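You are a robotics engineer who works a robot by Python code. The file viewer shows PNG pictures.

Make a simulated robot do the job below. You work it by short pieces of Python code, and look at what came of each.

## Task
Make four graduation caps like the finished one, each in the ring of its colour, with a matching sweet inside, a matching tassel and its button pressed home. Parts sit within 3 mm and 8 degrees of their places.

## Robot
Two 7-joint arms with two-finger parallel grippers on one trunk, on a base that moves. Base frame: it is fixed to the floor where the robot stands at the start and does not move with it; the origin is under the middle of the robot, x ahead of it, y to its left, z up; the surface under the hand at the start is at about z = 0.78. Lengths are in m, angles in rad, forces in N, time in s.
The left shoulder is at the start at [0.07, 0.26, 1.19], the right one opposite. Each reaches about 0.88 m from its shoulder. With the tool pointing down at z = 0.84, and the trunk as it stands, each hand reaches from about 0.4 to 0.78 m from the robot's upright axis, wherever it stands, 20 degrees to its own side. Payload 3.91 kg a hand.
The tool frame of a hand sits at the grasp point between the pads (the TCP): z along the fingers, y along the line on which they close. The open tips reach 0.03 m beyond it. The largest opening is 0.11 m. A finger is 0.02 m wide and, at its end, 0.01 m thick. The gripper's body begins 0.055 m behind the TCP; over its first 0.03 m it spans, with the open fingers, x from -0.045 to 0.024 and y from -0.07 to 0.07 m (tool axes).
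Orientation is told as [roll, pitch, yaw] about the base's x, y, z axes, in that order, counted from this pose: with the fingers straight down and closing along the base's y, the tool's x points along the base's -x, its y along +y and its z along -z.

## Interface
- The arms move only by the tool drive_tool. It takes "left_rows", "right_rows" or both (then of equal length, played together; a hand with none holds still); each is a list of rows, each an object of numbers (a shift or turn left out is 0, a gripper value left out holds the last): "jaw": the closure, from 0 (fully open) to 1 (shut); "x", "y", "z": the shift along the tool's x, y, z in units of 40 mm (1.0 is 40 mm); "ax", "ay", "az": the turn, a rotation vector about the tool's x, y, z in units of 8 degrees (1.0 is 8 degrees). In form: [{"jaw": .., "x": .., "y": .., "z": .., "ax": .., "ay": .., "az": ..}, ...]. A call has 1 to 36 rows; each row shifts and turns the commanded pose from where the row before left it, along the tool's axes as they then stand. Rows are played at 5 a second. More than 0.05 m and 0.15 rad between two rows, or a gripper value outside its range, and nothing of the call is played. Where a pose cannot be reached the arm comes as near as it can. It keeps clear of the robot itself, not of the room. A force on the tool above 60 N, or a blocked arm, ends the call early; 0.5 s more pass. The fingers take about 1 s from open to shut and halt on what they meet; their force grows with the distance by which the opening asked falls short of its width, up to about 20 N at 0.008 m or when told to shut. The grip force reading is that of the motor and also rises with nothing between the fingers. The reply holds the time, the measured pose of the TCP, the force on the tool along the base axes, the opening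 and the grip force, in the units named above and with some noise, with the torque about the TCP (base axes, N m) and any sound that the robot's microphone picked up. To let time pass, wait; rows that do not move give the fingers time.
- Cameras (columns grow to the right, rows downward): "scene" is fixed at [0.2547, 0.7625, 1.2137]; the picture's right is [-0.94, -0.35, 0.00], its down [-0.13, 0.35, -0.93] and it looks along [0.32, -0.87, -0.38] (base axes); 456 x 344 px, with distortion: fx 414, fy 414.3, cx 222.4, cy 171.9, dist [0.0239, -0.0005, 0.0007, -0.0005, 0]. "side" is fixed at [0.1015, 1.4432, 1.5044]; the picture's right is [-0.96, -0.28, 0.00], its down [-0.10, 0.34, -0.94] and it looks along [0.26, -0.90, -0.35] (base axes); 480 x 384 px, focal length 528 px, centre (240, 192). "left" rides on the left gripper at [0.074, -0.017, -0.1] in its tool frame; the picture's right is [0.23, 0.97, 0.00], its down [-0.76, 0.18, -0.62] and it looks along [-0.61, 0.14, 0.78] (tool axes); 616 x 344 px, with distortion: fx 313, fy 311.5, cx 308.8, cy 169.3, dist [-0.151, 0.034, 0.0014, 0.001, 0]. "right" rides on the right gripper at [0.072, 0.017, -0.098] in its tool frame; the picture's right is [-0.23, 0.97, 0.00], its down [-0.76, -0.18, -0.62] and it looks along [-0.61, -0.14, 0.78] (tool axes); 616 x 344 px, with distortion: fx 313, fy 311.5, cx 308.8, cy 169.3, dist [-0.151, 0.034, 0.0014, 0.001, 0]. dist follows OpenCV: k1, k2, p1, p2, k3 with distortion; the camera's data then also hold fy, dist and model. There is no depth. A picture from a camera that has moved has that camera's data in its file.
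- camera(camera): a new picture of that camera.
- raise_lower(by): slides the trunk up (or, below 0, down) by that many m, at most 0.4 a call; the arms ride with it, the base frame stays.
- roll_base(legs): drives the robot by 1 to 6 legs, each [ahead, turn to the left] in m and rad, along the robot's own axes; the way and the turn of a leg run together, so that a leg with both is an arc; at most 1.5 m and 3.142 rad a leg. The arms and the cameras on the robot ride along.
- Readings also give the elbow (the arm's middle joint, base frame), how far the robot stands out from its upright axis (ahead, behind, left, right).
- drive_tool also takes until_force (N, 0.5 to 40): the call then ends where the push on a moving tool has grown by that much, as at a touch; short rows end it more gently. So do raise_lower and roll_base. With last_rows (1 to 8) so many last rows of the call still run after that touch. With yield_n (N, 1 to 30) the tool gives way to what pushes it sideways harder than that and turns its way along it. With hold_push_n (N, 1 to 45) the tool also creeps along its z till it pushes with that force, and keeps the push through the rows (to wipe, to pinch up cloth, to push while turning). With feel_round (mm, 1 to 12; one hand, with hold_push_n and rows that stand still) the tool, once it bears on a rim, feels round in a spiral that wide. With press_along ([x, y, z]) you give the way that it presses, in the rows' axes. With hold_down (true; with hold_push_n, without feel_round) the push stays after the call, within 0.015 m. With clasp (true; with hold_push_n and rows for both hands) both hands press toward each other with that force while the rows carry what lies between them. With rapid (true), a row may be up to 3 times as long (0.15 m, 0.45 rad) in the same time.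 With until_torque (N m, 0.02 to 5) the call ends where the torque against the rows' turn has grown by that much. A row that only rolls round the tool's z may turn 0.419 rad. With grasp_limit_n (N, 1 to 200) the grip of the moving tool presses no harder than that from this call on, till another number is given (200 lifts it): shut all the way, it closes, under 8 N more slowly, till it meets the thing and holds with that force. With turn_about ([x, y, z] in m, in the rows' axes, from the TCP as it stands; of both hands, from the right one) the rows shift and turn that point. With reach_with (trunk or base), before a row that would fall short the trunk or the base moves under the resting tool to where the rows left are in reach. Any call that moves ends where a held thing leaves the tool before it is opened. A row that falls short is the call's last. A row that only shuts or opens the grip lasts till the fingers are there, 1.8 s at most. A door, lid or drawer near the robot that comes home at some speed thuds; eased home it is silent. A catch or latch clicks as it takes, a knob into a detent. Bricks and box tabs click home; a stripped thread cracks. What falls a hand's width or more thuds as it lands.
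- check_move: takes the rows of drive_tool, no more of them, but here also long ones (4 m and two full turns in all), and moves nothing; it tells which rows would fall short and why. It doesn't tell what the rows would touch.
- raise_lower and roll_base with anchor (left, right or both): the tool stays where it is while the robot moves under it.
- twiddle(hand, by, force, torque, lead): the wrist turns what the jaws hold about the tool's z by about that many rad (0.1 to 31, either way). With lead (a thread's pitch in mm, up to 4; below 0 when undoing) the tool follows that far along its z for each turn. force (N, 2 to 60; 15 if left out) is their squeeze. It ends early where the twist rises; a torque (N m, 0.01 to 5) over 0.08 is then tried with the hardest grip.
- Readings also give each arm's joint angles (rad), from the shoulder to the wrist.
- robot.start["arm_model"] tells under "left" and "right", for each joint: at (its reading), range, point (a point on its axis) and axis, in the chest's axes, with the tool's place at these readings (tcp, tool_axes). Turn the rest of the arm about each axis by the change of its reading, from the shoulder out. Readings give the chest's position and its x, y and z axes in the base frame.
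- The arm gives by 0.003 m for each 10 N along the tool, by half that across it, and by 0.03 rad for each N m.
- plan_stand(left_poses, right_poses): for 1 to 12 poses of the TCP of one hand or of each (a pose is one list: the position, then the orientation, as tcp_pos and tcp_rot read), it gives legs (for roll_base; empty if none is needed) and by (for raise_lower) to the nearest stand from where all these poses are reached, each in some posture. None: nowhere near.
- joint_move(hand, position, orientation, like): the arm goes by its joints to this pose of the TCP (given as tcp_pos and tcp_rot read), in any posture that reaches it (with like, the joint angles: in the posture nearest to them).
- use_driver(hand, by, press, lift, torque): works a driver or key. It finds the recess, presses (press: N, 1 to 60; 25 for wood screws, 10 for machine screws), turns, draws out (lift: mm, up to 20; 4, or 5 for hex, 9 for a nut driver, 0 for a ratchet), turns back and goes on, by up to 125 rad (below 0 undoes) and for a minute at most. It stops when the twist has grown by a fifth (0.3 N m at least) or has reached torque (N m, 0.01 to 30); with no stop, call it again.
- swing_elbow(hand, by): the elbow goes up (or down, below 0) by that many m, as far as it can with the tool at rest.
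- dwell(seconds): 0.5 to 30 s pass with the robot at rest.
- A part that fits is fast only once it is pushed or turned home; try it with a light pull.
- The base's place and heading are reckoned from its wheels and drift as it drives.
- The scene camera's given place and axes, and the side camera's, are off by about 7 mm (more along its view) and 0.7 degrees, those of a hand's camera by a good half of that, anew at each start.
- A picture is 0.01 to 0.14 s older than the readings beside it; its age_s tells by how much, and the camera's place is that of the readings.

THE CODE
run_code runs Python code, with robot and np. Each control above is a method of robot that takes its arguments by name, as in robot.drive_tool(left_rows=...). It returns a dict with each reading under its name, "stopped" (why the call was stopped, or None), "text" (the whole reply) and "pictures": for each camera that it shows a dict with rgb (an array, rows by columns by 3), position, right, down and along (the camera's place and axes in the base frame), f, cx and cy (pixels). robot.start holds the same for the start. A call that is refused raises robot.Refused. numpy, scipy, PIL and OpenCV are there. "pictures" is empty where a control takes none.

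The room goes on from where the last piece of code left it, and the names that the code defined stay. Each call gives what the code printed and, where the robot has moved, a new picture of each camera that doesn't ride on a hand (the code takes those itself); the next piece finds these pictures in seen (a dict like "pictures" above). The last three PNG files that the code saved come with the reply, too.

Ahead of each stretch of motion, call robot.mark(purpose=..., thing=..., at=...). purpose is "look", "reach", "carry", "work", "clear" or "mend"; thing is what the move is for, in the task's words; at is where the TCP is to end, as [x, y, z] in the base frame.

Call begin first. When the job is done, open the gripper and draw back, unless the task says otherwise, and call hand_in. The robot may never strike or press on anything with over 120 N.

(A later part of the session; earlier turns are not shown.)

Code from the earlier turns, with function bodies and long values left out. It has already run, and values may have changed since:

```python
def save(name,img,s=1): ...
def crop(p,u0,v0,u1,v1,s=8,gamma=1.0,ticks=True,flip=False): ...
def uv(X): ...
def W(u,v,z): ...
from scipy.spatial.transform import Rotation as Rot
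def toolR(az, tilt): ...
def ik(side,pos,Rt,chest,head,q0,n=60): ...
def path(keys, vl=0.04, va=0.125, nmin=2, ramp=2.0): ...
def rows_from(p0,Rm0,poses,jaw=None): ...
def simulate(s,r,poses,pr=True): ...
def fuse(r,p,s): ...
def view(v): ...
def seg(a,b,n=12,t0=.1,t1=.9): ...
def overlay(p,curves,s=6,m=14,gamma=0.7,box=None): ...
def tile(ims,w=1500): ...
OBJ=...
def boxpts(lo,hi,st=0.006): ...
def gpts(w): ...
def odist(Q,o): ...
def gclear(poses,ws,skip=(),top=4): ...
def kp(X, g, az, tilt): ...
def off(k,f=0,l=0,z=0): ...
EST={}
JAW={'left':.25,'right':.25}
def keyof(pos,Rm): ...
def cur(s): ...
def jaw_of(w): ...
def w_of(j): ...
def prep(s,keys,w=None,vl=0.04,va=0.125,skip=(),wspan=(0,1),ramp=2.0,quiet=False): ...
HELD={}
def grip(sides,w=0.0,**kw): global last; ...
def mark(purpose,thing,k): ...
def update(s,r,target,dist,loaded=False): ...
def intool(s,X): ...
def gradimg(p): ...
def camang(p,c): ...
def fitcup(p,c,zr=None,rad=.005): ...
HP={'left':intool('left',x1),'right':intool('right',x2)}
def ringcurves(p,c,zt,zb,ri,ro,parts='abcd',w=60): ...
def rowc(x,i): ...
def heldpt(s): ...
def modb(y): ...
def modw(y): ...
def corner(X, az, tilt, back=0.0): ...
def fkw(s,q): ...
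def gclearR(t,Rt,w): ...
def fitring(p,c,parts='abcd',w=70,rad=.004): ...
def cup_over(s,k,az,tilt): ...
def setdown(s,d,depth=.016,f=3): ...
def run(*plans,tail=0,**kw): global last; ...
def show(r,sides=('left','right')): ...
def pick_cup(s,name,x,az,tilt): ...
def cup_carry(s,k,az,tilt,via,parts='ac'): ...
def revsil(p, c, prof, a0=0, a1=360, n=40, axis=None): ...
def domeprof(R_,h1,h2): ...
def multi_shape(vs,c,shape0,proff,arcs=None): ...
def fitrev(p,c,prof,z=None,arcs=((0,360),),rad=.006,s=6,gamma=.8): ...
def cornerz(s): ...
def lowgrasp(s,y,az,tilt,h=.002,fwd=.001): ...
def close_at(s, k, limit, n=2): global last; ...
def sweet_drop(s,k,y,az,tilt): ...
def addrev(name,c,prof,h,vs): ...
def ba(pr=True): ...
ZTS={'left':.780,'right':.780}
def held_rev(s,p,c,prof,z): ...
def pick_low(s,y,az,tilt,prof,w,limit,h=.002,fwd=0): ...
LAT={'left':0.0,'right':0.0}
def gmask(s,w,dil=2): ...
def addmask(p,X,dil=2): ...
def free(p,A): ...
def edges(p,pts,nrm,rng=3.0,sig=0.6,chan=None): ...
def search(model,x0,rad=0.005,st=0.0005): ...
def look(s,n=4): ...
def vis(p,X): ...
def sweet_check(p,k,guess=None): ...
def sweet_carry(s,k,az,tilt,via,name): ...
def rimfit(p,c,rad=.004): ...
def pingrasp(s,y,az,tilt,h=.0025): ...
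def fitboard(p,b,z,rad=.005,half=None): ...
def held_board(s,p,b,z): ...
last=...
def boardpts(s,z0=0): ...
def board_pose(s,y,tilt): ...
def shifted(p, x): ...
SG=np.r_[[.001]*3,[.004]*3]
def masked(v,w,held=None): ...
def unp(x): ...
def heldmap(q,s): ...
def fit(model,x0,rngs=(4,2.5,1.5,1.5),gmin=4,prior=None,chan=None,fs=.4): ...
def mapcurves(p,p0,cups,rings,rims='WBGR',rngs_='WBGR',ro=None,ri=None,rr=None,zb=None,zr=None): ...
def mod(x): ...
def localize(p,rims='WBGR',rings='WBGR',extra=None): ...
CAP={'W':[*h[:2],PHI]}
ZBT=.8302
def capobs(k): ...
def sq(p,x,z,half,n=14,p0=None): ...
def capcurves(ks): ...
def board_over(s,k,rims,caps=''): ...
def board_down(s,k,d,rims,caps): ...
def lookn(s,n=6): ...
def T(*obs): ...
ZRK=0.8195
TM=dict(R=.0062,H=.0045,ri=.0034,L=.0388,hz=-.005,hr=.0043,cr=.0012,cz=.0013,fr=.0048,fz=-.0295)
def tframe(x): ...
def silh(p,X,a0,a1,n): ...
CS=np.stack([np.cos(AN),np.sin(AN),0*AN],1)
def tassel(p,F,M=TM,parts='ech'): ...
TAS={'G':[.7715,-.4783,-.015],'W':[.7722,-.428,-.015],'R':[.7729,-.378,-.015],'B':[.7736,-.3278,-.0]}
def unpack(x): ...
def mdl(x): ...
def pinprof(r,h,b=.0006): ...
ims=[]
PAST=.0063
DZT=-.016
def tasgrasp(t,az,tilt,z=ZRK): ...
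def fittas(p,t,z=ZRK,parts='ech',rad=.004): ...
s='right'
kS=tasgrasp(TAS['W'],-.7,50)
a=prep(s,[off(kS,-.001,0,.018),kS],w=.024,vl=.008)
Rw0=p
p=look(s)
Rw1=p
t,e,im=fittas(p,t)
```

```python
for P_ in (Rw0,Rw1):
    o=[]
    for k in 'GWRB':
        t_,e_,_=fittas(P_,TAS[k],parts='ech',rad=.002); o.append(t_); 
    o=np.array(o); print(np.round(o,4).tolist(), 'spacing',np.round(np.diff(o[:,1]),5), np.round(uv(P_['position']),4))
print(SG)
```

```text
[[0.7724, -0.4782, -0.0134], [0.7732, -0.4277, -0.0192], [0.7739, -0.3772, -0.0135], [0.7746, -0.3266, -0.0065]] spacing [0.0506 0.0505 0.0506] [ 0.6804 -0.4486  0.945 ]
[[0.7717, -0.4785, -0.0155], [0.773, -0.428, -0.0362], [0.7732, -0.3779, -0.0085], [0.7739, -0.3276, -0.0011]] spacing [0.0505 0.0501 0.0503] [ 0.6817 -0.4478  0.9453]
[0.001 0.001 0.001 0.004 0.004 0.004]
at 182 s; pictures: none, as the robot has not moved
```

```python
def grabframe(p,t,dz=0.0):
    o,R_=tframe([t[0],t[1],ZRK+dz,t[2],0,0]); tp,tR=p['tool']; return tR.T@(o-tp),tR.T@R_
t,e,_=fittas(Rw1,t,z=ZRK+.0006); print(t,e)
HT=grabframe(Rw1,t,.0006); HP[s]=HT[0]; print(HT[0])
def eyekey(k,z,az,tilt,du=0): return kp((CAP[k][0]+du,CAP[k][1],z),HP['right'],az,tilt)
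k0=cur(s); ZPT=ZBT+.012
kH=eyekey('W',ZPT+.008,.7,50,-.002); print(k0,kH)
mark('carry','white tassel',eyekey('W',ZBT,.7,50))
keys=[off(k0,0,0,.02),off(k0,0,0,.04),off(k0,-.008,.04,.058),off(kH,-.008,-.05,.022),kH]
a=prep(s,keys,vl=.035,ramp=4); print(np.round(a['ps'],3))
```

```text
[ 0.7726 -0.4281 -0.0345] 0.18161301187291354
[0.0425 0.0008 0.0437]
[ 0.7118 -0.4266  0.8157 -0.6532 49.9195] [ 0.6932 -0.1174  0.8457  0.7    50.    ]
right 15 rows; arm ('box', 0.028) hand [('f:rack', 1.4), ('f:capW', 5.9), ('f:table', 13.7), ('f:cupW', 14.1)]
[[ 0.712 -0.427  0.82  -0.653 49.919]
 [ 0.712 -0.427  0.832 -0.653 49.919]
 [ 0.712 -0.427  0.853 -0.653 49.919]
 [ 0.708 -0.407  0.87  -0.653 49.919]
 [ 0.703 -0.374  0.874 -0.626 49.921]
 [ 0.699 -0.342  0.873 -0.442 49.932]
 [ 0.696 -0.309  0.873 -0.207 49.946]
 [ 0.693 -0.276  0.872  0.043 49.961]
 [ 0.69  -0.243  0.871  0.291 49.976]
 [ 0.688 -0.21   0.87   0.518 49.989]
 [ 0.686 -0.177  0.868  0.684 49.999]
 [ 0.687 -0.149  0.864  0.7   50.   ]
 [ 0.689 -0.13   0.855  0.7   50.   ]
 [ 0.692 -0.12   0.848  0.7   50.   ]
 [ 0.693 -0.117  0.846  0.7   50.   ]]
at 182 s; pictures: none, as the robot has not moved
```

```python
r=run(a); p=look(s); Rw2=p
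save('a.png',p['rgb'],2.2); save('b.png',crop(p,210,0,380,170,6,.7))
```

```text
t 185.7 stopped:  chest z 1.0977
  right [ 0.6946 -0.1167  0.8462  0.484  49.9621] F [-0.1, 0.2, 0.4] open 0.0106 grip 19.9 q [ 1.38  0.45 -1.45  1.63 -1.16 -0.97 -0.6 ] elb [ 0.45 -0.37  1.03]
   resid right [1.1 0.7 0.7] mrad [ 3.1  0.1 -3.2]
at 186 s; pictures: scene, side, a.png, b.png
```

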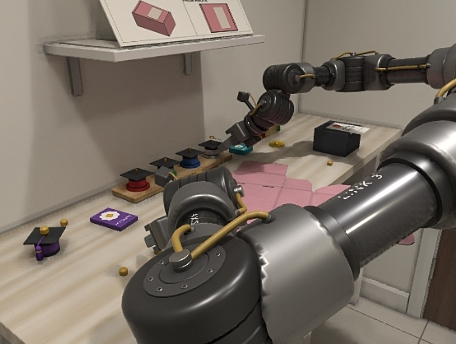

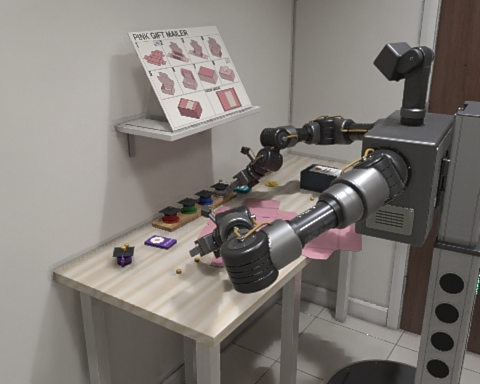

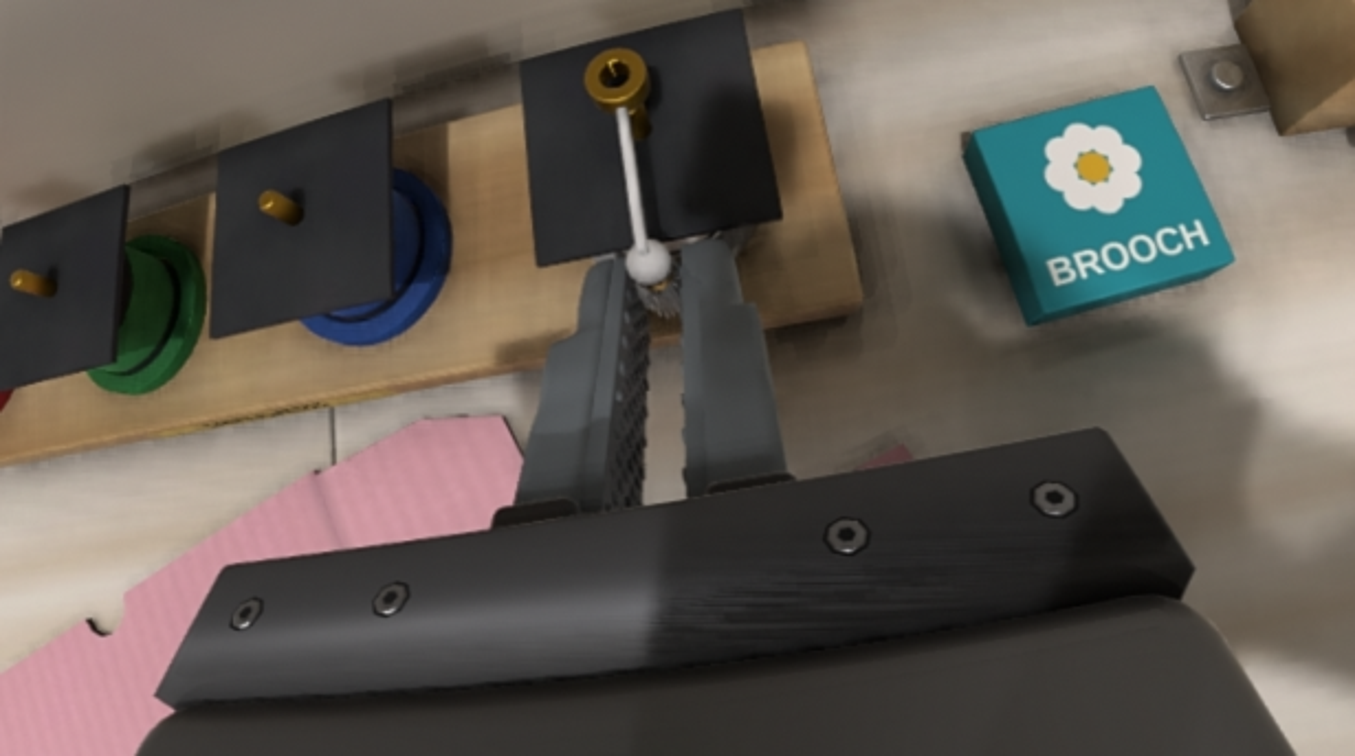

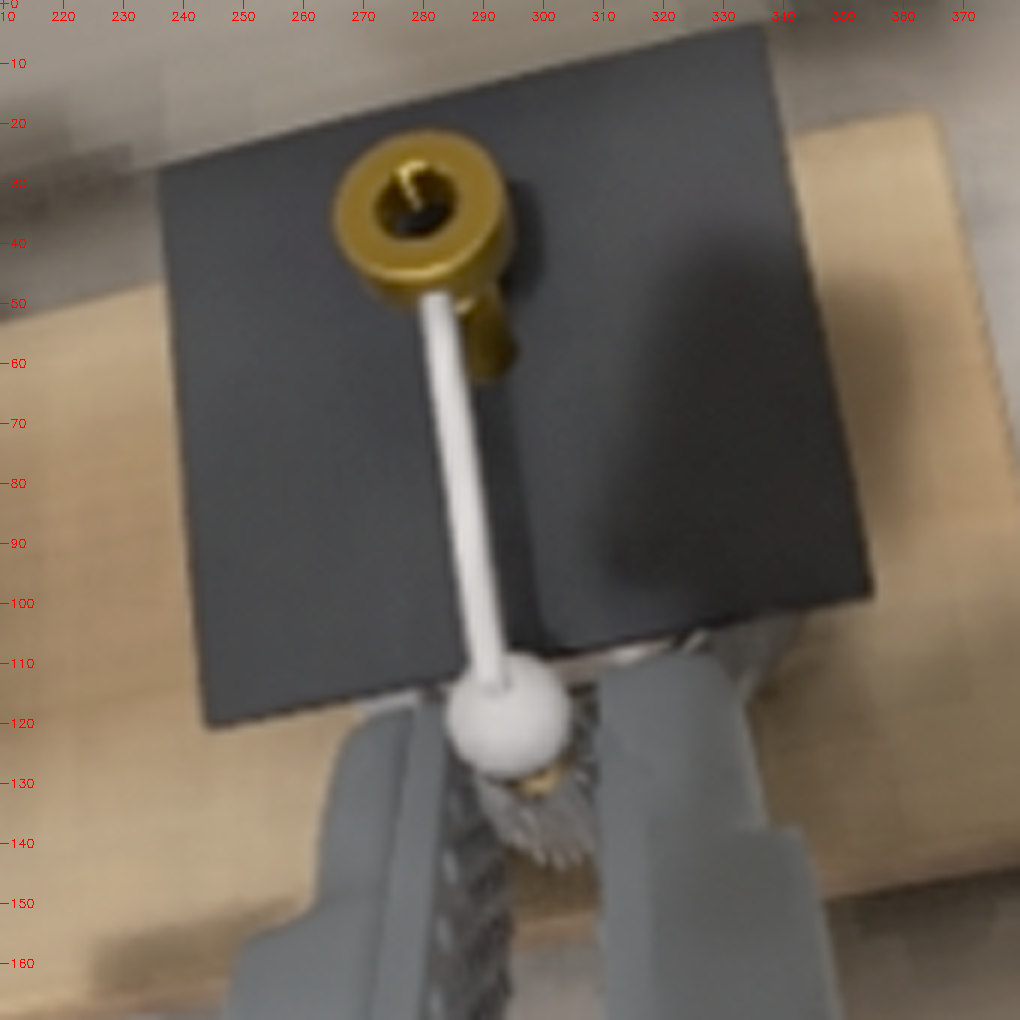

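```python
def tasF(p): tp,tR=p['tool']; return tp+tR@HT[0],tR@HT[1]
def tasmask(p):
    o,R_=tasF(p); g=lambda X:o+np.array(X)@R_.T
    q=addmask(p,g(np.vstack([CS*.0066,CS*.0066+[0,0,.005]])),1)
    q=addmask(q,g(np.vstack([CS*.0015+[0,0,.0015],CS*.0015+[-.039,0,.0015]])),1)
    return addmask(q,g(np.vstack([CS*.005+[-.039,0,-.002],CS*.006+[-.039,0,-.03]])),1)
def refit_held(p):
    # the held tassel: turn about the body's axis and about the grip axis, small shifts
    o,R_=tasF(p); piv=o+R_@[-TM['L'],0,-.018]
    def F(x):
        Rr=Rot.from_rotvec(R_@np.array([x[5],x[4],x[3]])*20).as_matrix(); return piv+R_@x[:3]+Rr@(o-piv),Rr@R_
    m=lambda x:tassel(p,F(x),TM,'ech')
    x,e=fit(m,np.zeros(6),rngs=(2,1.5,1.2),gmin=2,prior=lambda x:x/np.array([.0003,.0002,.0002,.002,.001,.0005]))
    return F(x),x,e
def servo(p,k,others):
    pm=tasmask(p); q,cv=localize(pm,rims='',extra=capcurves(others)); yb,eb,cb=fitboard(q,CAP[k],ZBT,.002)
    q2=dict(q); q2['mask']=p['mask']; F,x,e=refit_held(q2); E=uv(F[0]); ax=uv(F[1][:,0]); 
    print('board',np.round(yb,4),round(eb,2),'held change mm',np.round(1000*x[:3],2),'deg',np.round(np.degrees(x[3:]*20),2),round(e,2))
    print('eye',np.round(E,4),'yaw %.1f pitch %.1f'%(np.degrees(np.arctan2(ax[1],ax[0])),np.degrees(np.arcsin(ax[2]))),'d mm',np.round(1000*(yb[:2]-E[:2]),2),'over pin %.1f'%(1000*(E[2]-ZPT)))
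    pin=revsil(q,(yb[0],yb[1],ZBT),pinprof(.0028,.012))[0]
    im=overlay(q,cb+[c[1][0] for c in tassel(q,F)]+[pin],6,8,.6)
    return yb[:2]-E[:2],E[2],im,q,yb
d,ze,im,q,yb=servo(Rw2,'W','WBG'); save('a.png',im)
print(fitboard(tasmask(Rw2),CAP['W'],ZBT,.002,half=True)[:2])
```

```text
   loc [ 0.7 -0.2 -1. ] [-1.8  0.8 -0.3] 0.23
board [ 0.7559 -0.1175 -0.3203] 0.09 held change mm [ 0.11 -0.08  0.02] deg [ 0.26 -0.08  0.22] 0.16
eye [ 0.7552 -0.1174  0.8496] yaw -0.5 pitch 0.1 d mm [ 0.68 -0.07] over pin 7.4
(array([ 0.7559, -0.117 , -0.3508,  0.0293]), 0.062072948543291935)
at 186 s; pictures: a.png
```

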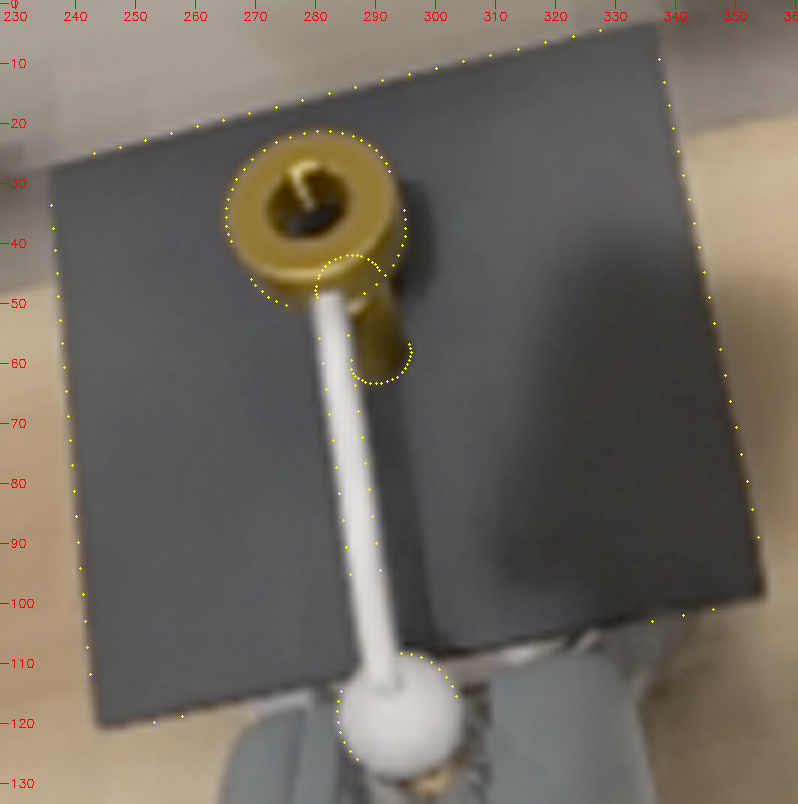

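```python
def thread(s,d,over,depth,f=1.8,daz=0):
    # sideways correction on the way down to the pin's top, slow over the entry, then down to the seat
    k0=cur(s); zs=[]; z=0; n=max(2,int(np.ceil((over-.0012)/.003)))
    zs=list(np.linspace(0,over-.0012,n+1)[1:]); zs+=[over-.0012+.0011*i for i in (1,2,3,4)]
    rest=over+depth-zs[-1]; m=int(np.ceil((rest-.001)/.0025)); zs+=list(np.linspace(zs[-1],over+depth-.001,m+1)[1:])+[over+depth]
    ps=np.array([k0+[d[0]*min(1,(i+1)/max(1,n-1)),d[1]*min(1,(i+1)/max(1,n-1)),-z,0,0] for i,z in enumerate(zs)])
    return run(dict(s=s,ps=ps,jw=None),until_force=f)
r=thread(s,d,ze-ZPT,.0118)
p=look(s); Rw3=p; d,ze,im,q,yb=servo(p,'W','WBG'); save('a.png',im)
```

```text
t 188.4 stopped:  chest z 1.0977
  right [ 0.6951 -0.1162  0.827   0.484  49.9621] F [-0.6, -0.2, -1.1] open 0.0106 grip 20.1 q [ 1.35  0.45 -1.48  1.62 -1.08 -0.98 -0.65] elb [ 0.44 -0.37  1.02]
   resid right [0.4 1.5 0.4] mrad [ 1.6  0.2 -1.4]
   loc [ 0.6 -0.3 -0.4] [-0.3 -0.2 -1.6] 0.27
board [ 0.7566 -0.1174 -1.1871] 0.07 held change mm [ 0.04 -0.07  0.  ] deg [ 0.21 -0.35  0.17] 0.12
eye [ 0.7559 -0.1171  0.8313] yaw -0.6 pitch 0.4 d mm [ 0.71 -0.25] over pin -10.9
at 188 s; pictures: scene, side, a.png
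```

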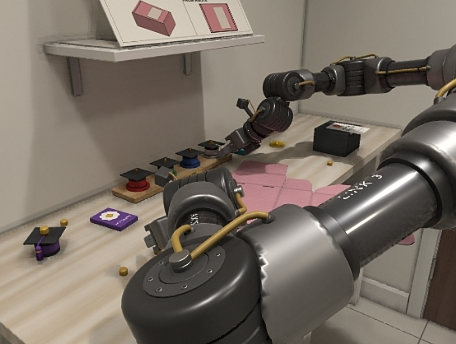

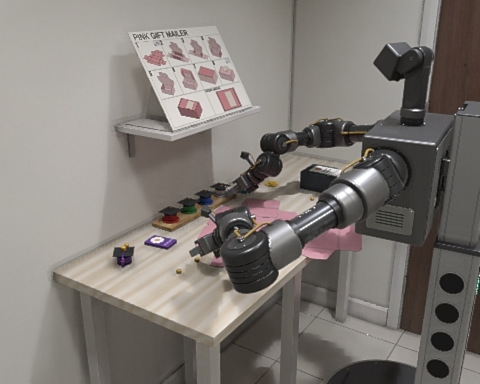

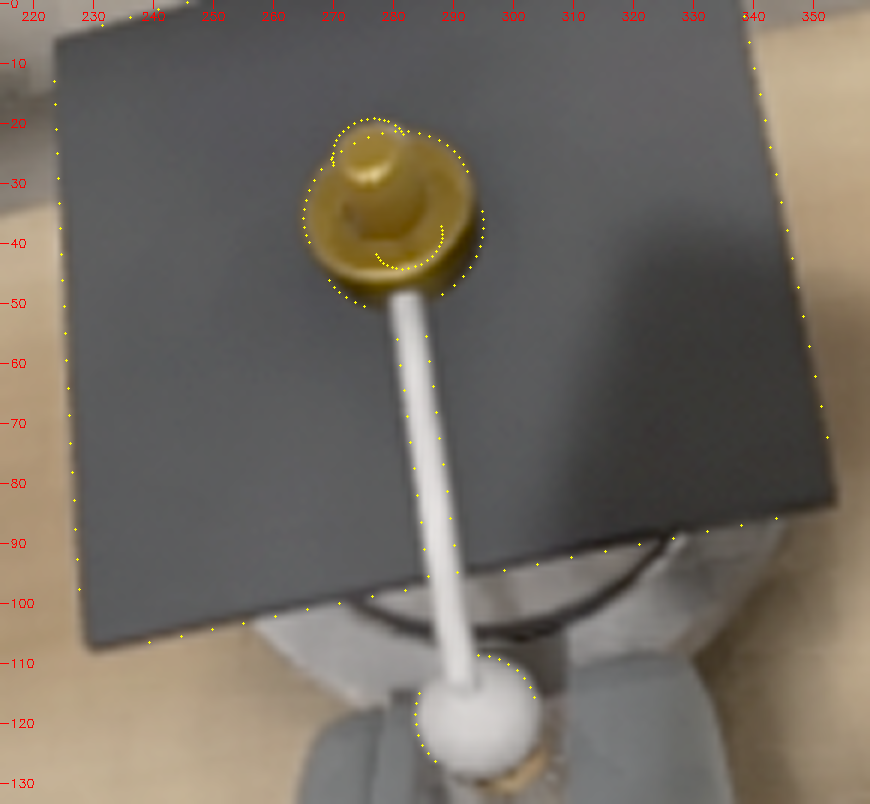

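```python
OBJ['rack']=('b',(.7435,-.503,.7),(.787,-.303,.8195))
def tasobj(name,t,z): OBJ[name]=('c',t[0]-.039*np.cos(t[2]),t[1]-.039*np.sin(t[2]),.0058,z+.0025)
for k in 'GRB': tasobj('tas'+k,TAS[k],ZRK)
for az,tilt in ((0,50),(4,50),(0,47),(0,53)):
    kR=tasgrasp(TAS['R'],az,tilt); kC=eyekey('R',ZBT,az,tilt)
    ps=path([cur(s),off(kR,-.02,0,.02),kR,off(kR,0,0,.05),off(kC,-.01,-.05,.05),off(kC,0,0,.02),kC])
    print(az,tilt); print(simulate(s,last,ps[-5:],False)); 
    q=np.array(last[s+'_joint angles']); 
    for k in ps: q,e,pp=ik(s,W(*k[:3]),toolR(k[3],k[4]),np.array(last['chest position']),last['robot x, y, heading'][2],q)
    print(np.round(q,2),round(e,4),np.round(uv(pp[3]),2),simulate(s,last,ps,False))
print([ (np.round(j['range'],2)) for j in robot.start['arm_model']['right']['joints']] if 'joints' in robot.start['arm_model']['right'] else robot.start['arm_model']['right'].keys())
```

```text
0 50
('shelf', 0.03)
[ 1.38 -0.37 -1.53  0.65 -0.87 -0.91 -0.84] 0.0001 [ 0.41 -0.06  1.03] ('box', 0.026)
4 50
('shelf', 0.03)
[ 1.41 -0.32 -1.63  0.75 -0.89 -0.82 -0.77] 0.0 [ 0.42 -0.08  1.04] ('box', 0.027)
0 47
('shelf', 0.019)
[ 1.36 -0.37 -1.4   0.62 -0.87 -0.95 -0.96] 0.0 [ 0.41 -0.06  1.03] ('shelf', 0.016)
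0 53
('shelf', 0.042)
[ 1.39 -0.37 -1.63  0.68 -0.85 -0.9  -0.76] 0.0001 [ 0.41 -0.06  1.03] ('box', 0.018)
dict_keys(['at', 'range', 'point', 'axis', 'slides', 'tcp', 'tool_axes'])
at 188 s; pictures: none, as the robot has not moved
```

```python
def release_then(s,w,keys,purpose,thing,other=None,vl=.04,ramp=2.5,w2=None,skip=()):
    grip([s],w=w)
    mark(purpose,thing,keys[-1])
    a=prep(s,keys,vl=vl,ramp=ramp,w=w2,skip=skip); return a
k0=cur(s); AZR=3; PAST=.0058
kS=tasgrasp(TAS['R'],AZR,50); kH=off(kS,-.012,0,.006)
keys=[off(k0,-.016,0,.010),off(k0,-.026,-.03,.02),off(kH,-.014,.04,.016),kH]
mark('clear','white tassel',keys[0])
a=release_then(s,.024,keys,'reach','red tassel'); print(np.round(a['ps'],3))
```

```text
t 189.2 stopped:  chest z 1.0977
  right [ 0.6953 -0.1165  0.8268  0.5949 50.0765] F [-0.7, 0.2, 0.4] open 0.0244 grip 0.2 q [ 1.35  0.45 -1.48  1.62 -1.08 -0.99 -0.65] elb [ 0.44 -0.37  1.02]
right 10 rows; arm ('box', 0.021) hand [('f:tasR', 5.9), ('f:stand', 10.9), ('f:bow', 11.6), ('f:capW', 13.2)]
[[ 0.688 -0.117  0.831  0.59  49.963]
 [ 0.673 -0.125  0.843  0.59  49.963]
 [ 0.669 -0.163  0.847  0.689 49.965]
 [ 0.671 -0.201  0.846  1.182 49.972]
 [ 0.673 -0.24   0.844  1.759 49.981]
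 [ 0.676 -0.279  0.843  2.336 49.99 ]
 [ 0.679 -0.317  0.84   2.837 49.998]
 [ 0.686 -0.355  0.835  3.    50.   ]
 [ 0.695 -0.374  0.826  3.    50.   ]
 [ 0.699 -0.38   0.822  3.    50.   ]]
at 189 s; pictures: scene, side
```

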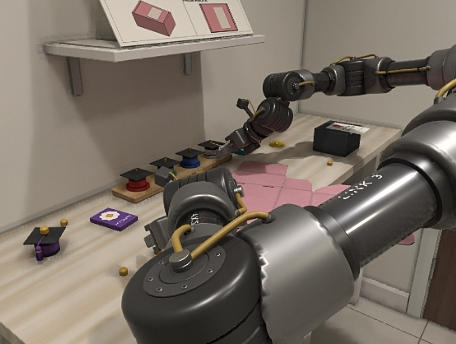

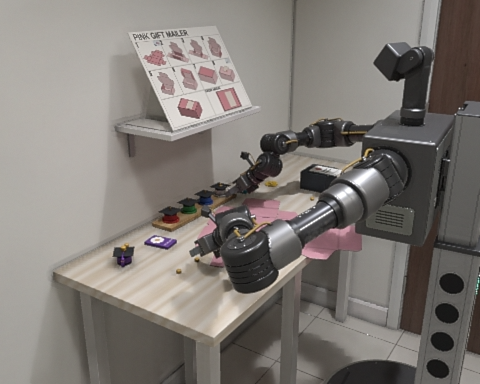

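```python
p=look(s); Rw4=p; im1=crop(p,215,0,365,150,5,.7)
r=run(a); p=look(s); t,e,im=fittas(p,TAS['R']); print(t,e,tasgrasp(t,AZR,50)-cur(s))
save('a.png',tile([im1,im])); save('b.png',p['rgb'],2)
```

```text
t 191.6 stopped:  chest z 1.0977
  right [ 0.6987 -0.3798  0.8196  2.8258 50.0197] F [-0.5, 0.1, 1.1] open 0.0244 grip 0.0 q [ 1.23  1.04 -1.42  1.66 -0.59 -0.58 -1.3 ] elb [ 0.32 -0.55  1.03]
   resid right [ 0.3 -0.1 -0.9] mrad [-3.4  0.3 -2.5]
[ 0.773  -0.3778 -0.0096] 0.17401051893912237 [ 0.0121  0.001  -0.0056  0.0628 -0.0119]
at 192 s; pictures: scene, side, a.png, b.png
```

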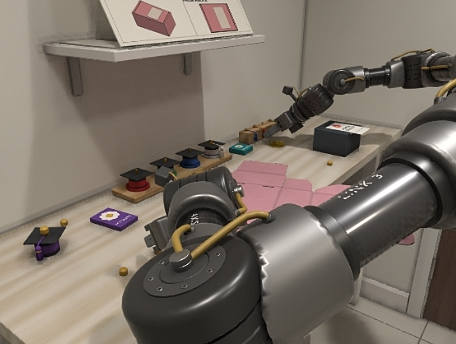

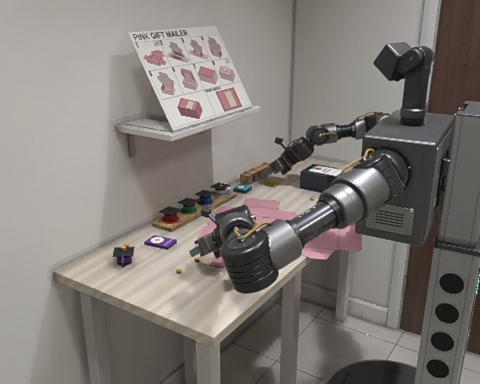

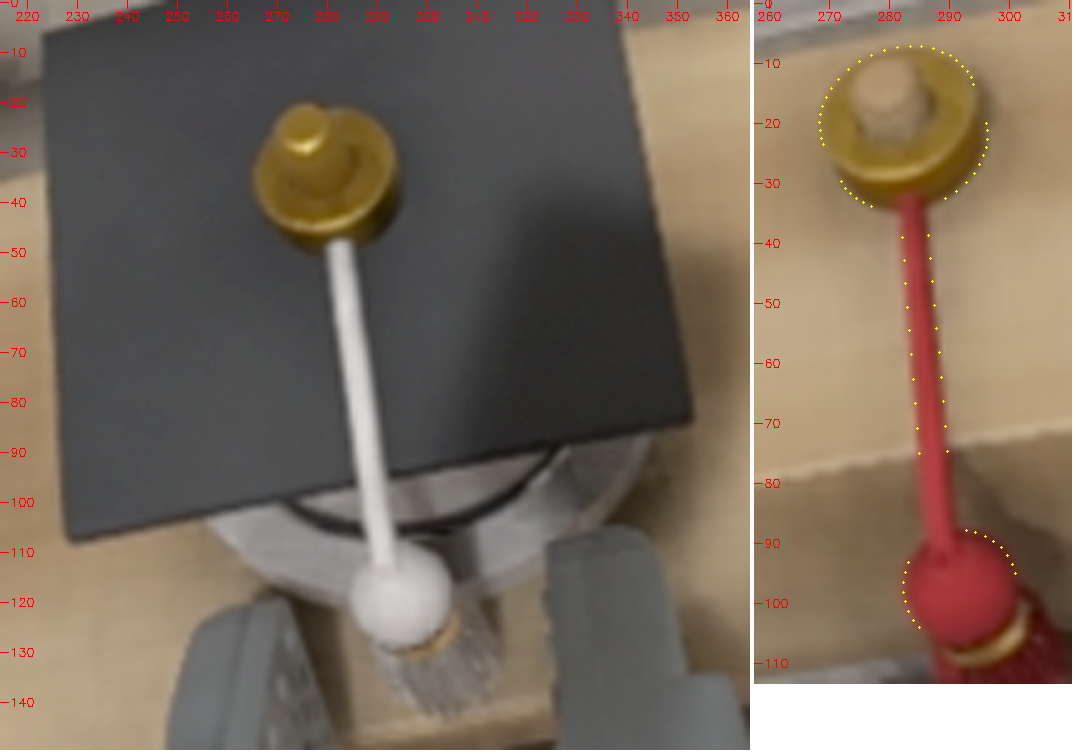

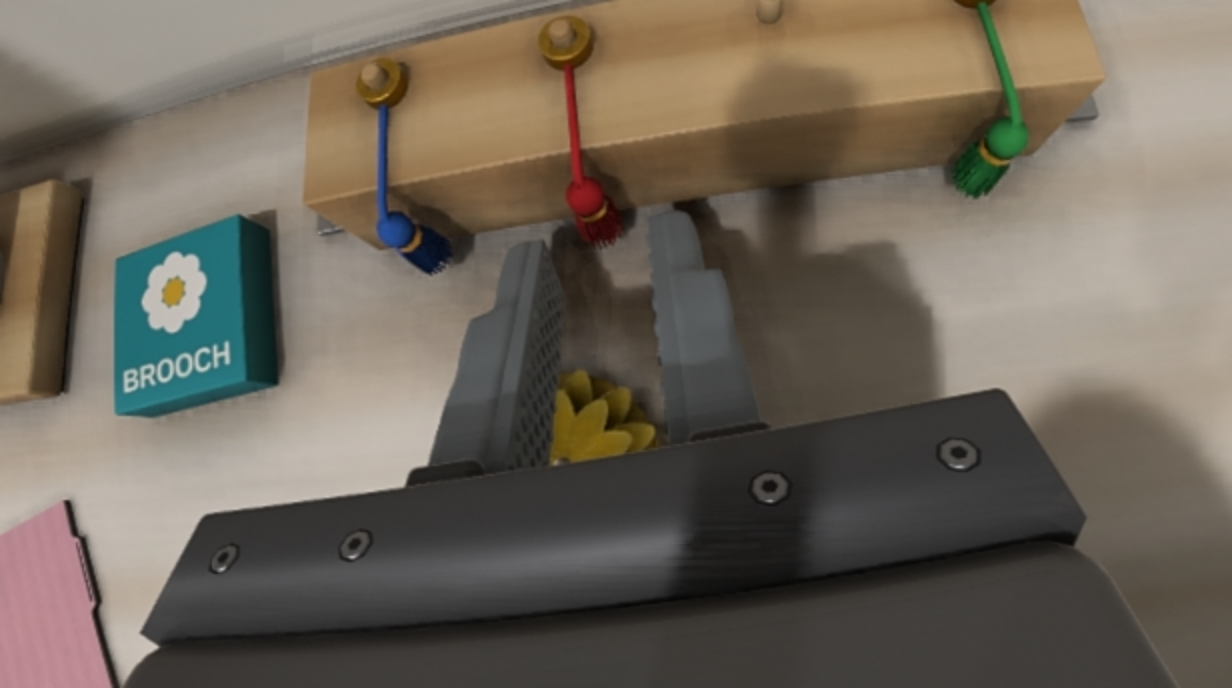

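```python
def close_in(s,k,limit,fr=(.35,.75,.95,1.0)):
    global last
    k0=cur(s); ps=np.array([k0+(k-k0)*f for f in fr]); rows=rows_from(*EST[s],ps)+[{'jaw':1.0}]
    last=robot.drive_tool(**{s+'_rows':rows},grasp_limit_n=limit); show(last,[s]); update(s,last,k,.012); JAW[s]=1.0; HELD[s]=last[s+'_opening']
OBJ['tasW']=('c',.756-.039,-.117,.0058,ZBT+.0025)
kS=tasgrasp(t,AZR,50); mark('reach','red tassel',kS)
close_in(s,kS,20)
p=look(s); Rr1=p
def rackz(p,ks):
    o=np.array([fittas(p,TAS[k],parts='ech',rad=.002)[0] for k in ks]); print(np.round(o-np.array([TAS[k] for k in ks]),4).tolist())
rackz(p,'GRB')
t,e,im=fittas(p,t); print(t,e); save('a.png',tile([crop(p,230,0,380,200,5,.7),im]))
```

```text
t 193.2 stopped:  chest z 1.0977
  right [ 0.7111 -0.3795  0.8159  3.1257 50.0199] F [-0.6, 0.2, -0.5] open 0.0104 grip 19.9 q [ 1.23  1.02 -1.42  1.6  -0.57 -0.56 -1.33] elb [ 0.32 -0.54  1.03]
   resid right [ 0.  -0.9  1.1] mrad [-3.7 -0.2  3.3]
[[-0.0002, 0.0005, -0.0088], [0.0002, -0.0002, -0.0129], [0.0004, -0.0004, -0.0028]]
[ 0.7729 -0.3782 -0.0193] 0.2268773323939927
at 193 s; pictures: scene, side, a.png
```

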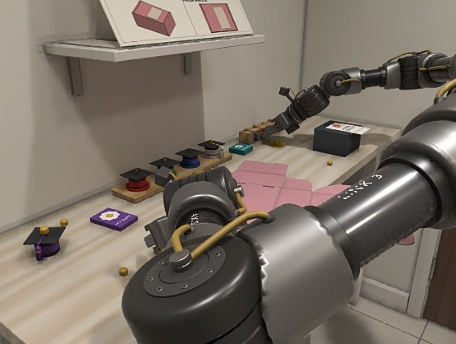

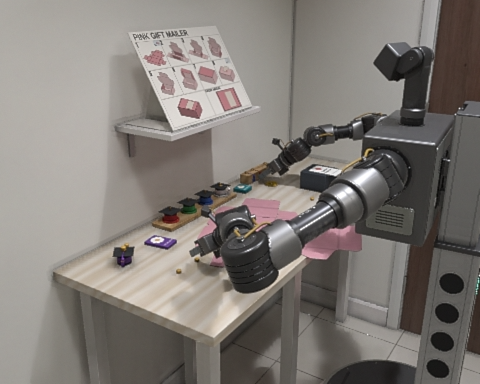

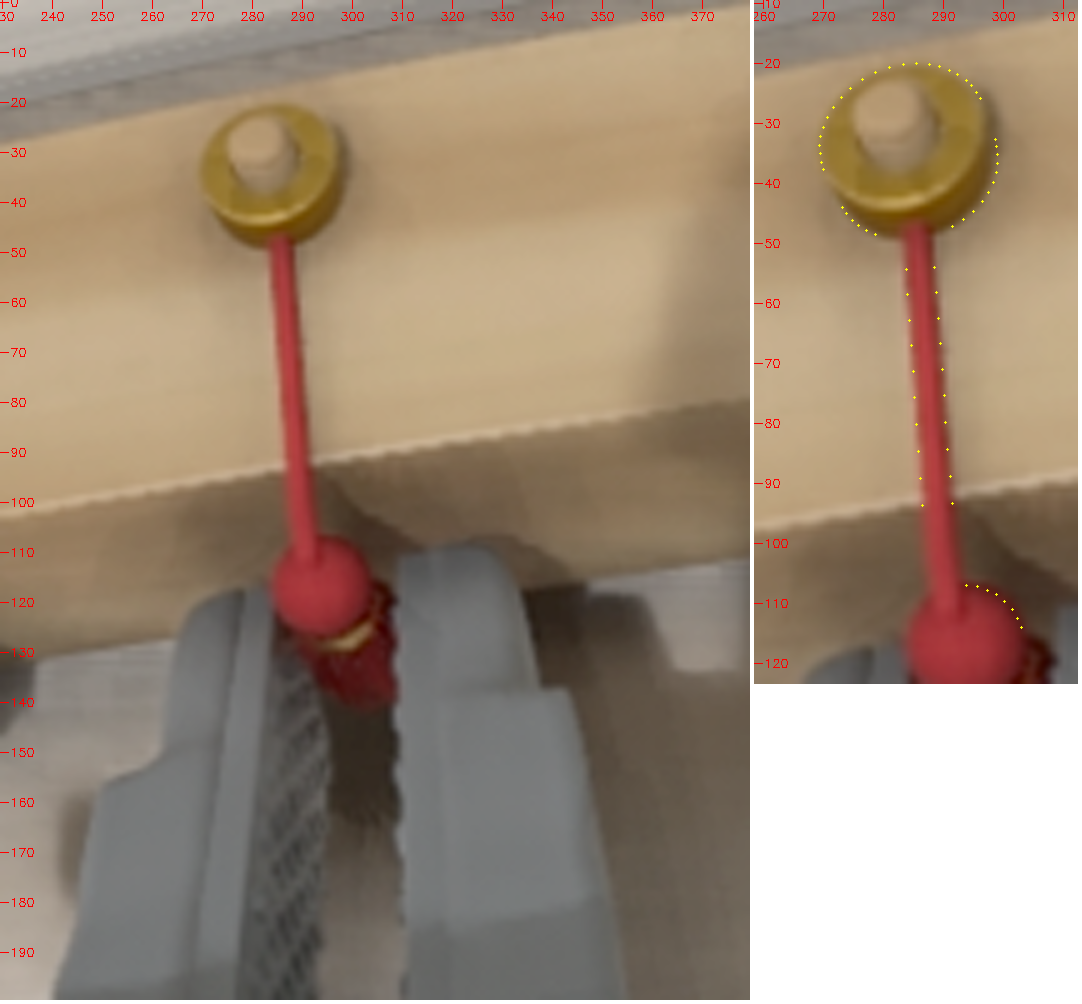

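```python
HT=grabframe(Rr1,t,0); HP[s]=HT[0]; print(HT[0]); del OBJ['tasR']
def relyaw(s): ax=uv(EST[s][1]@HT[1][:,0]); return np.degrees(np.arctan2(ax[1],ax[0]))-cur(s)[3]
az=CAP['R'][2]-relyaw(s); print(CAP['R'],az)
k0=cur(s); kH=eyekey('R',ZPT+.008,az,50,-.002)
mark('carry','red tassel',eyekey('R',ZBT,az,50))
keys=[off(k0,0,0,.02),off(k0,0,0,.04),off(k0,-.012,.04,.058),off(kH,-.014,-.06,.022),kH]
a=prep(s,keys,vl=.04,ramp=4.5); print(np.round(a['ps'],3))
print(robot.check_move(right_rows=rows_from(*EST[s],a['ps']))['text'])
```

```text
[0.0424 0.0026 0.0452]
[np.float64(0.7595961658157052), np.float64(0.17312886042686224), np.float64(1.298765126309)] 5.464873257915903
right 20 rows; arm ('box', 0.028) hand [('f:rack', 2.6), ('f:capR', 6.7), ('f:table', 14.3), ('f:tasW', 14.4)]
[[ 0.711 -0.379  0.82   3.059 50.018]
 [ 0.711 -0.379  0.833  3.059 50.018]
 [ 0.711 -0.379  0.855  3.059 50.018]
 [ 0.701 -0.358  0.871  3.059 50.018]
 [ 0.695 -0.32   0.874  3.106 50.018]
 [ 0.694 -0.281  0.874  3.289 50.016]
 [ 0.693 -0.242  0.874  3.509 50.015]
 [ 0.692 -0.204  0.873  3.743 50.013]
 [ 0.691 -0.165  0.873  3.985 50.011]
 [ 0.69  -0.126  0.873  4.229 50.009]
 [ 0.689 -0.087  0.872  4.472 50.007]
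 [ 0.689 -0.049  0.872  4.711 50.006]
 [ 0.688 -0.01   0.872  4.943 50.004]
 [ 0.688  0.029  0.871  5.159 50.002]
 [ 0.688  0.068  0.87   5.348 50.001]
 [ 0.687  0.107  0.869  5.464 50.   ]
 [ 0.689  0.136  0.864  5.465 50.   ]
 [ 0.692  0.156  0.856  5.465 50.   ]
 [ 0.695  0.167  0.849  5.465 50.   ]
 [ 0.696  0.17   0.847  5.465 50.   ]]
every row is in reach
at 193 s; pictures: scene, side
```

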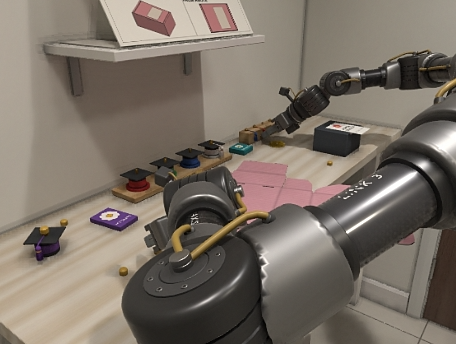

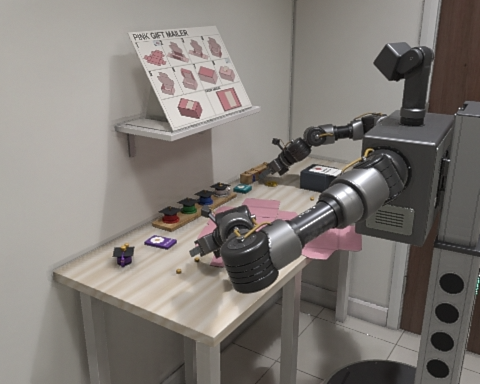

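```python
r=run(a); p=look(s); Rr2=p
d,ze,im,q,yb=servo(p,'R','RGB'); save('a.png',im); save('b.png',p['rgb'],2)
```

```text
t 197.5 stopped:  chest z 1.0968
  right [ 0.6965  0.1694  0.8472  5.4916 50.1913] F [-0.4, 0.7, 0.3] open 0.0104 grip 20.2 q [ 1.42 -0.29 -1.53  0.83 -0.94 -0.88 -0.81] elb [ 0.43 -0.09  1.04]
   resid right [-0.  -0.5  1. ] mrad [-2.  -3.5  1. ]
   loc [ 0.4  0.6 -0.9] [ 1.8 -1.7  1.2] 0.23
board [0.7596 0.1732 1.102 ] 0.11 held change mm [ 0.16 -0.06  0.02] deg [0.37 0.41 0.14] 0.31
eye [0.7582 0.1738 0.8497] yaw 1.8 pitch -0.3 d mm [ 1.39 -0.66] over pin 7.5
at 198 s; pictures: scene, side, a.png, b.png
```

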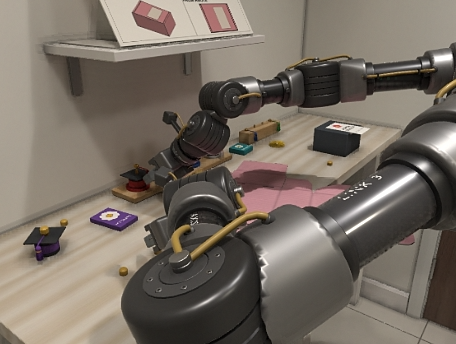

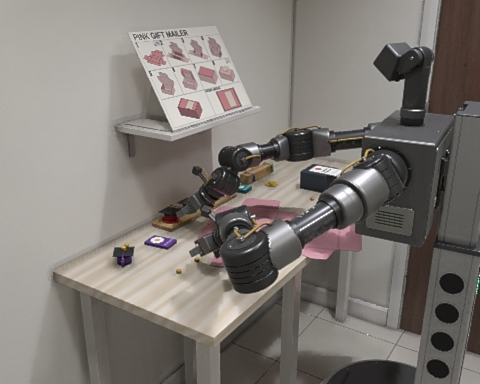

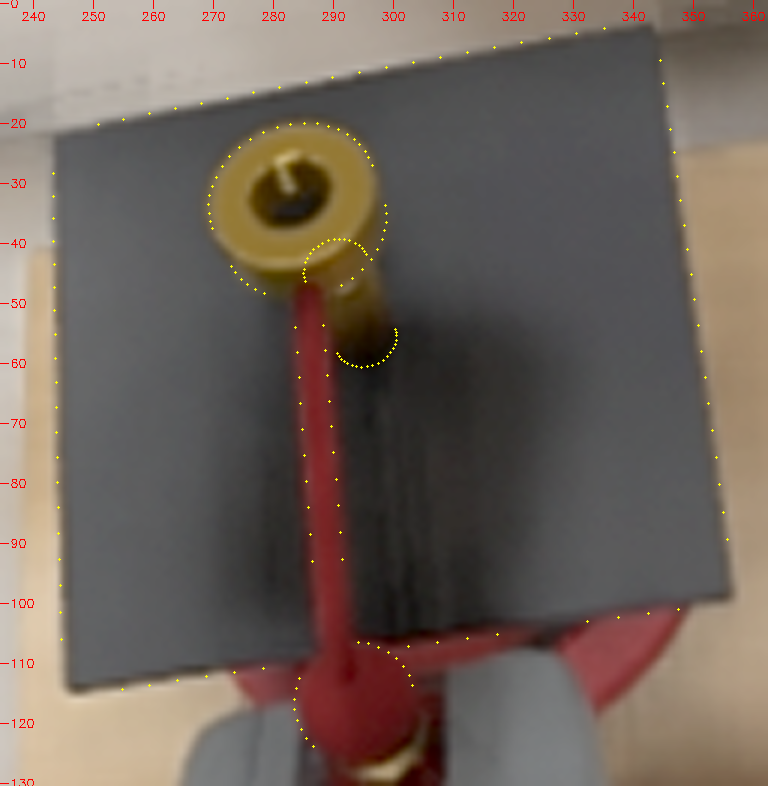

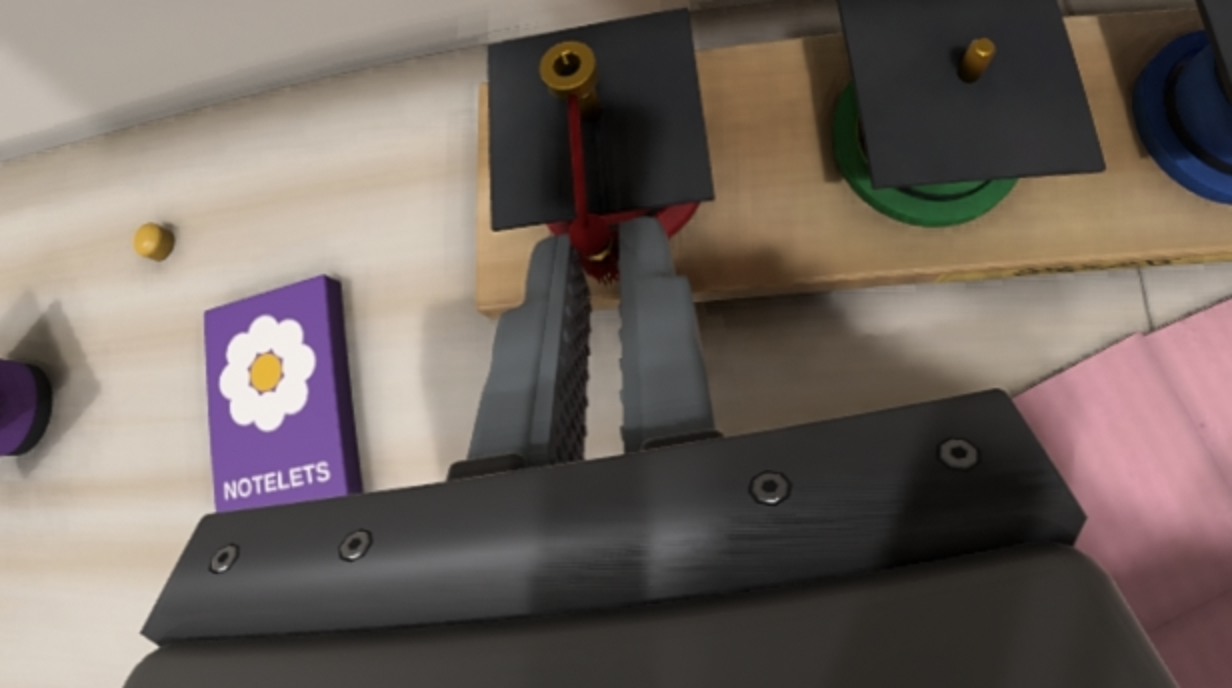

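```python
r=thread(s,d,ze-ZPT,.0118)
p=look(s); Rr3=p; d,ze,im,q,yb=servo(p,'R','RG'); save('a.png',tile([im,crop(p,250,0,330,70,9,.6)],1700))
```

```text
t 200.8 stopped: stopped in row 12 (right hand): the force on the tool changed by as much as was asked; the comm chest z 1.0968
  right [ 0.6959  0.1691  0.8284  5.5795 50.3057] F [-0.5, -0.4, 1.5] open 0.0104 grip 20.1 q [ 1.4  -0.29 -1.57  0.81 -0.88 -0.87 -0.83] elb [ 0.43 -0.09  1.03]
   resid right [-0.9  0.4 -0. ] mrad [-1.  -3.6  2.1]
   loc [ 0.4  0.5 -1.4] [ 1.5 -0.8  2.5] 0.41
board [0.7599 0.1732 0.7104] 0.13 held change mm [ 0.1  -0.01  0.02] deg [ 0.14 -0.02  0.01] 0.2
eye [0.7592 0.1731 0.8311] yaw 1.6 pitch 0.2 d mm [0.73 0.04] over pin -11.1
at 201 s; pictures: scene, side, a.png
```

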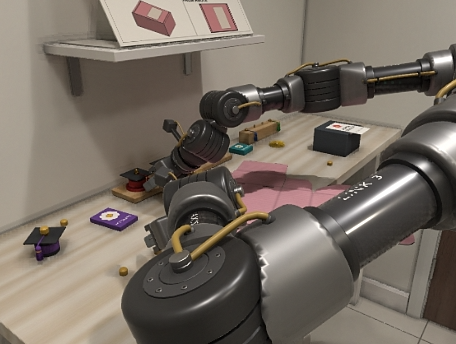

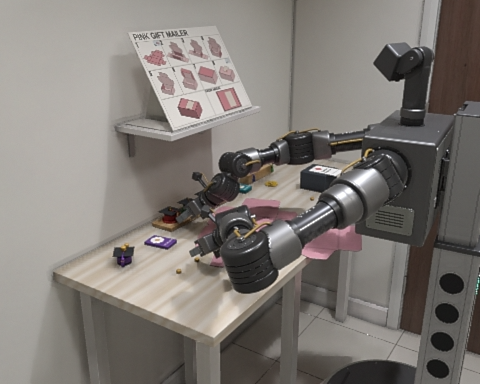

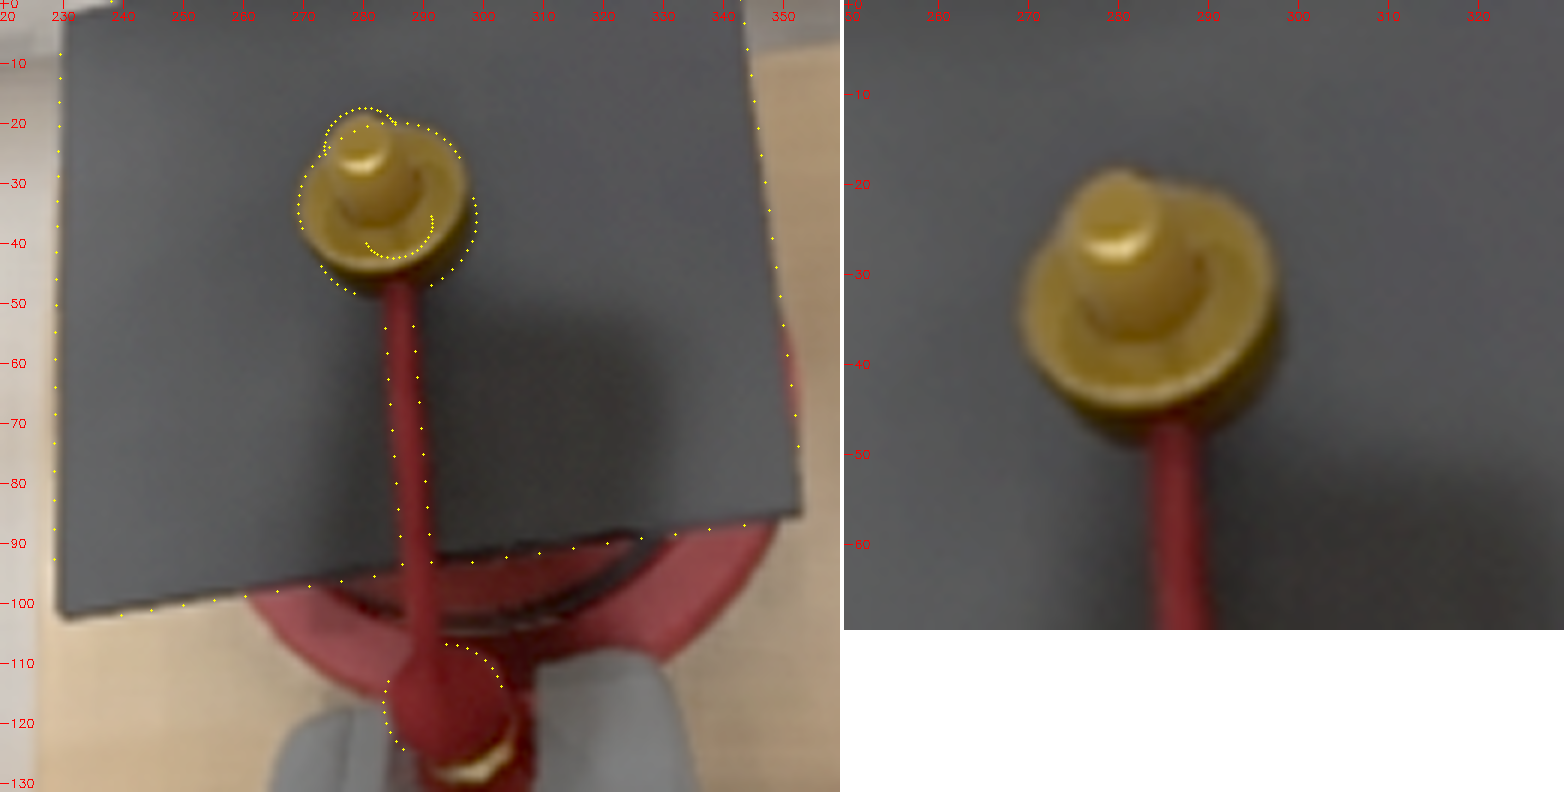

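```python
OBJ['tasR']=('c',.7596-.039,.172,.0058,ZBT+.0025)
k0=cur(s); PAST=.0063
kS=tasgrasp(TAS['G'],0,50); kH=off(kS,-.012,0,.006)
keys=[off(k0,-.016,0,.010),off(k0,-.028,-.03,.02),np.r_[.672,-.38,.848,0,50],off(kH,-.012,.03,.014),kH]
mark('clear','red tassel',keys[0])
a=release_then(s,.024,keys,'reach','green tassel'); print(np.round(a['ps'],3))
p=look(s); save('a.png',crop(p,215,0,365,150,5,.7))
```

```text
t 201.4 stopped:  chest z 1.0962
  right [ 0.6959  0.1694  0.828   5.4914 50.3059] F [0.4, 0.5, 0.5] open 0.0246 grip 0.1 q [ 1.4  -0.29 -1.57  0.81 -0.88 -0.87 -0.83] elb [ 0.43 -0.09  1.03]
right 20 rows; arm ('box', 0.021) hand [('f:tasG', 4.9), ('f:tasR', 6.3), ('f:stand', 10.5), ('f:tasW', 10.7)]
[[ 0.69   0.169  0.833  5.533 50.17 ]
 [ 0.675  0.159  0.845  5.533 50.17 ]
 [ 0.672  0.122  0.849  5.467 50.168]
 [ 0.672  0.083  0.849  5.115 50.157]
 [ 0.672  0.045  0.849  4.686 50.144]
 [ 0.672  0.006  0.849  4.229 50.13 ]
 [ 0.672 -0.032  0.849  3.758 50.115]
 [ 0.672 -0.071  0.849  3.28  50.101]
 [ 0.672 -0.109  0.849  2.801 50.086]
 [ 0.672 -0.148  0.849  2.325 50.071]
 [ 0.672 -0.186  0.849  1.856 50.057]
 [ 0.672 -0.225  0.849  1.399 50.043]
 [ 0.672 -0.263  0.848  0.961 50.029]
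 [ 0.672 -0.302  0.848  0.555 50.017]
 [ 0.672 -0.34   0.848  0.205 50.006]
 [ 0.672 -0.379  0.848  0.001 50.   ]
 [ 0.676 -0.416  0.844  0.    50.   ]
 [ 0.687 -0.452  0.834  0.    50.   ]
 [ 0.695 -0.472  0.825  0.    50.   ]
 [ 0.698 -0.478  0.822  0.    50.   ]]
at 201 s; pictures: scene, side, a.png
```

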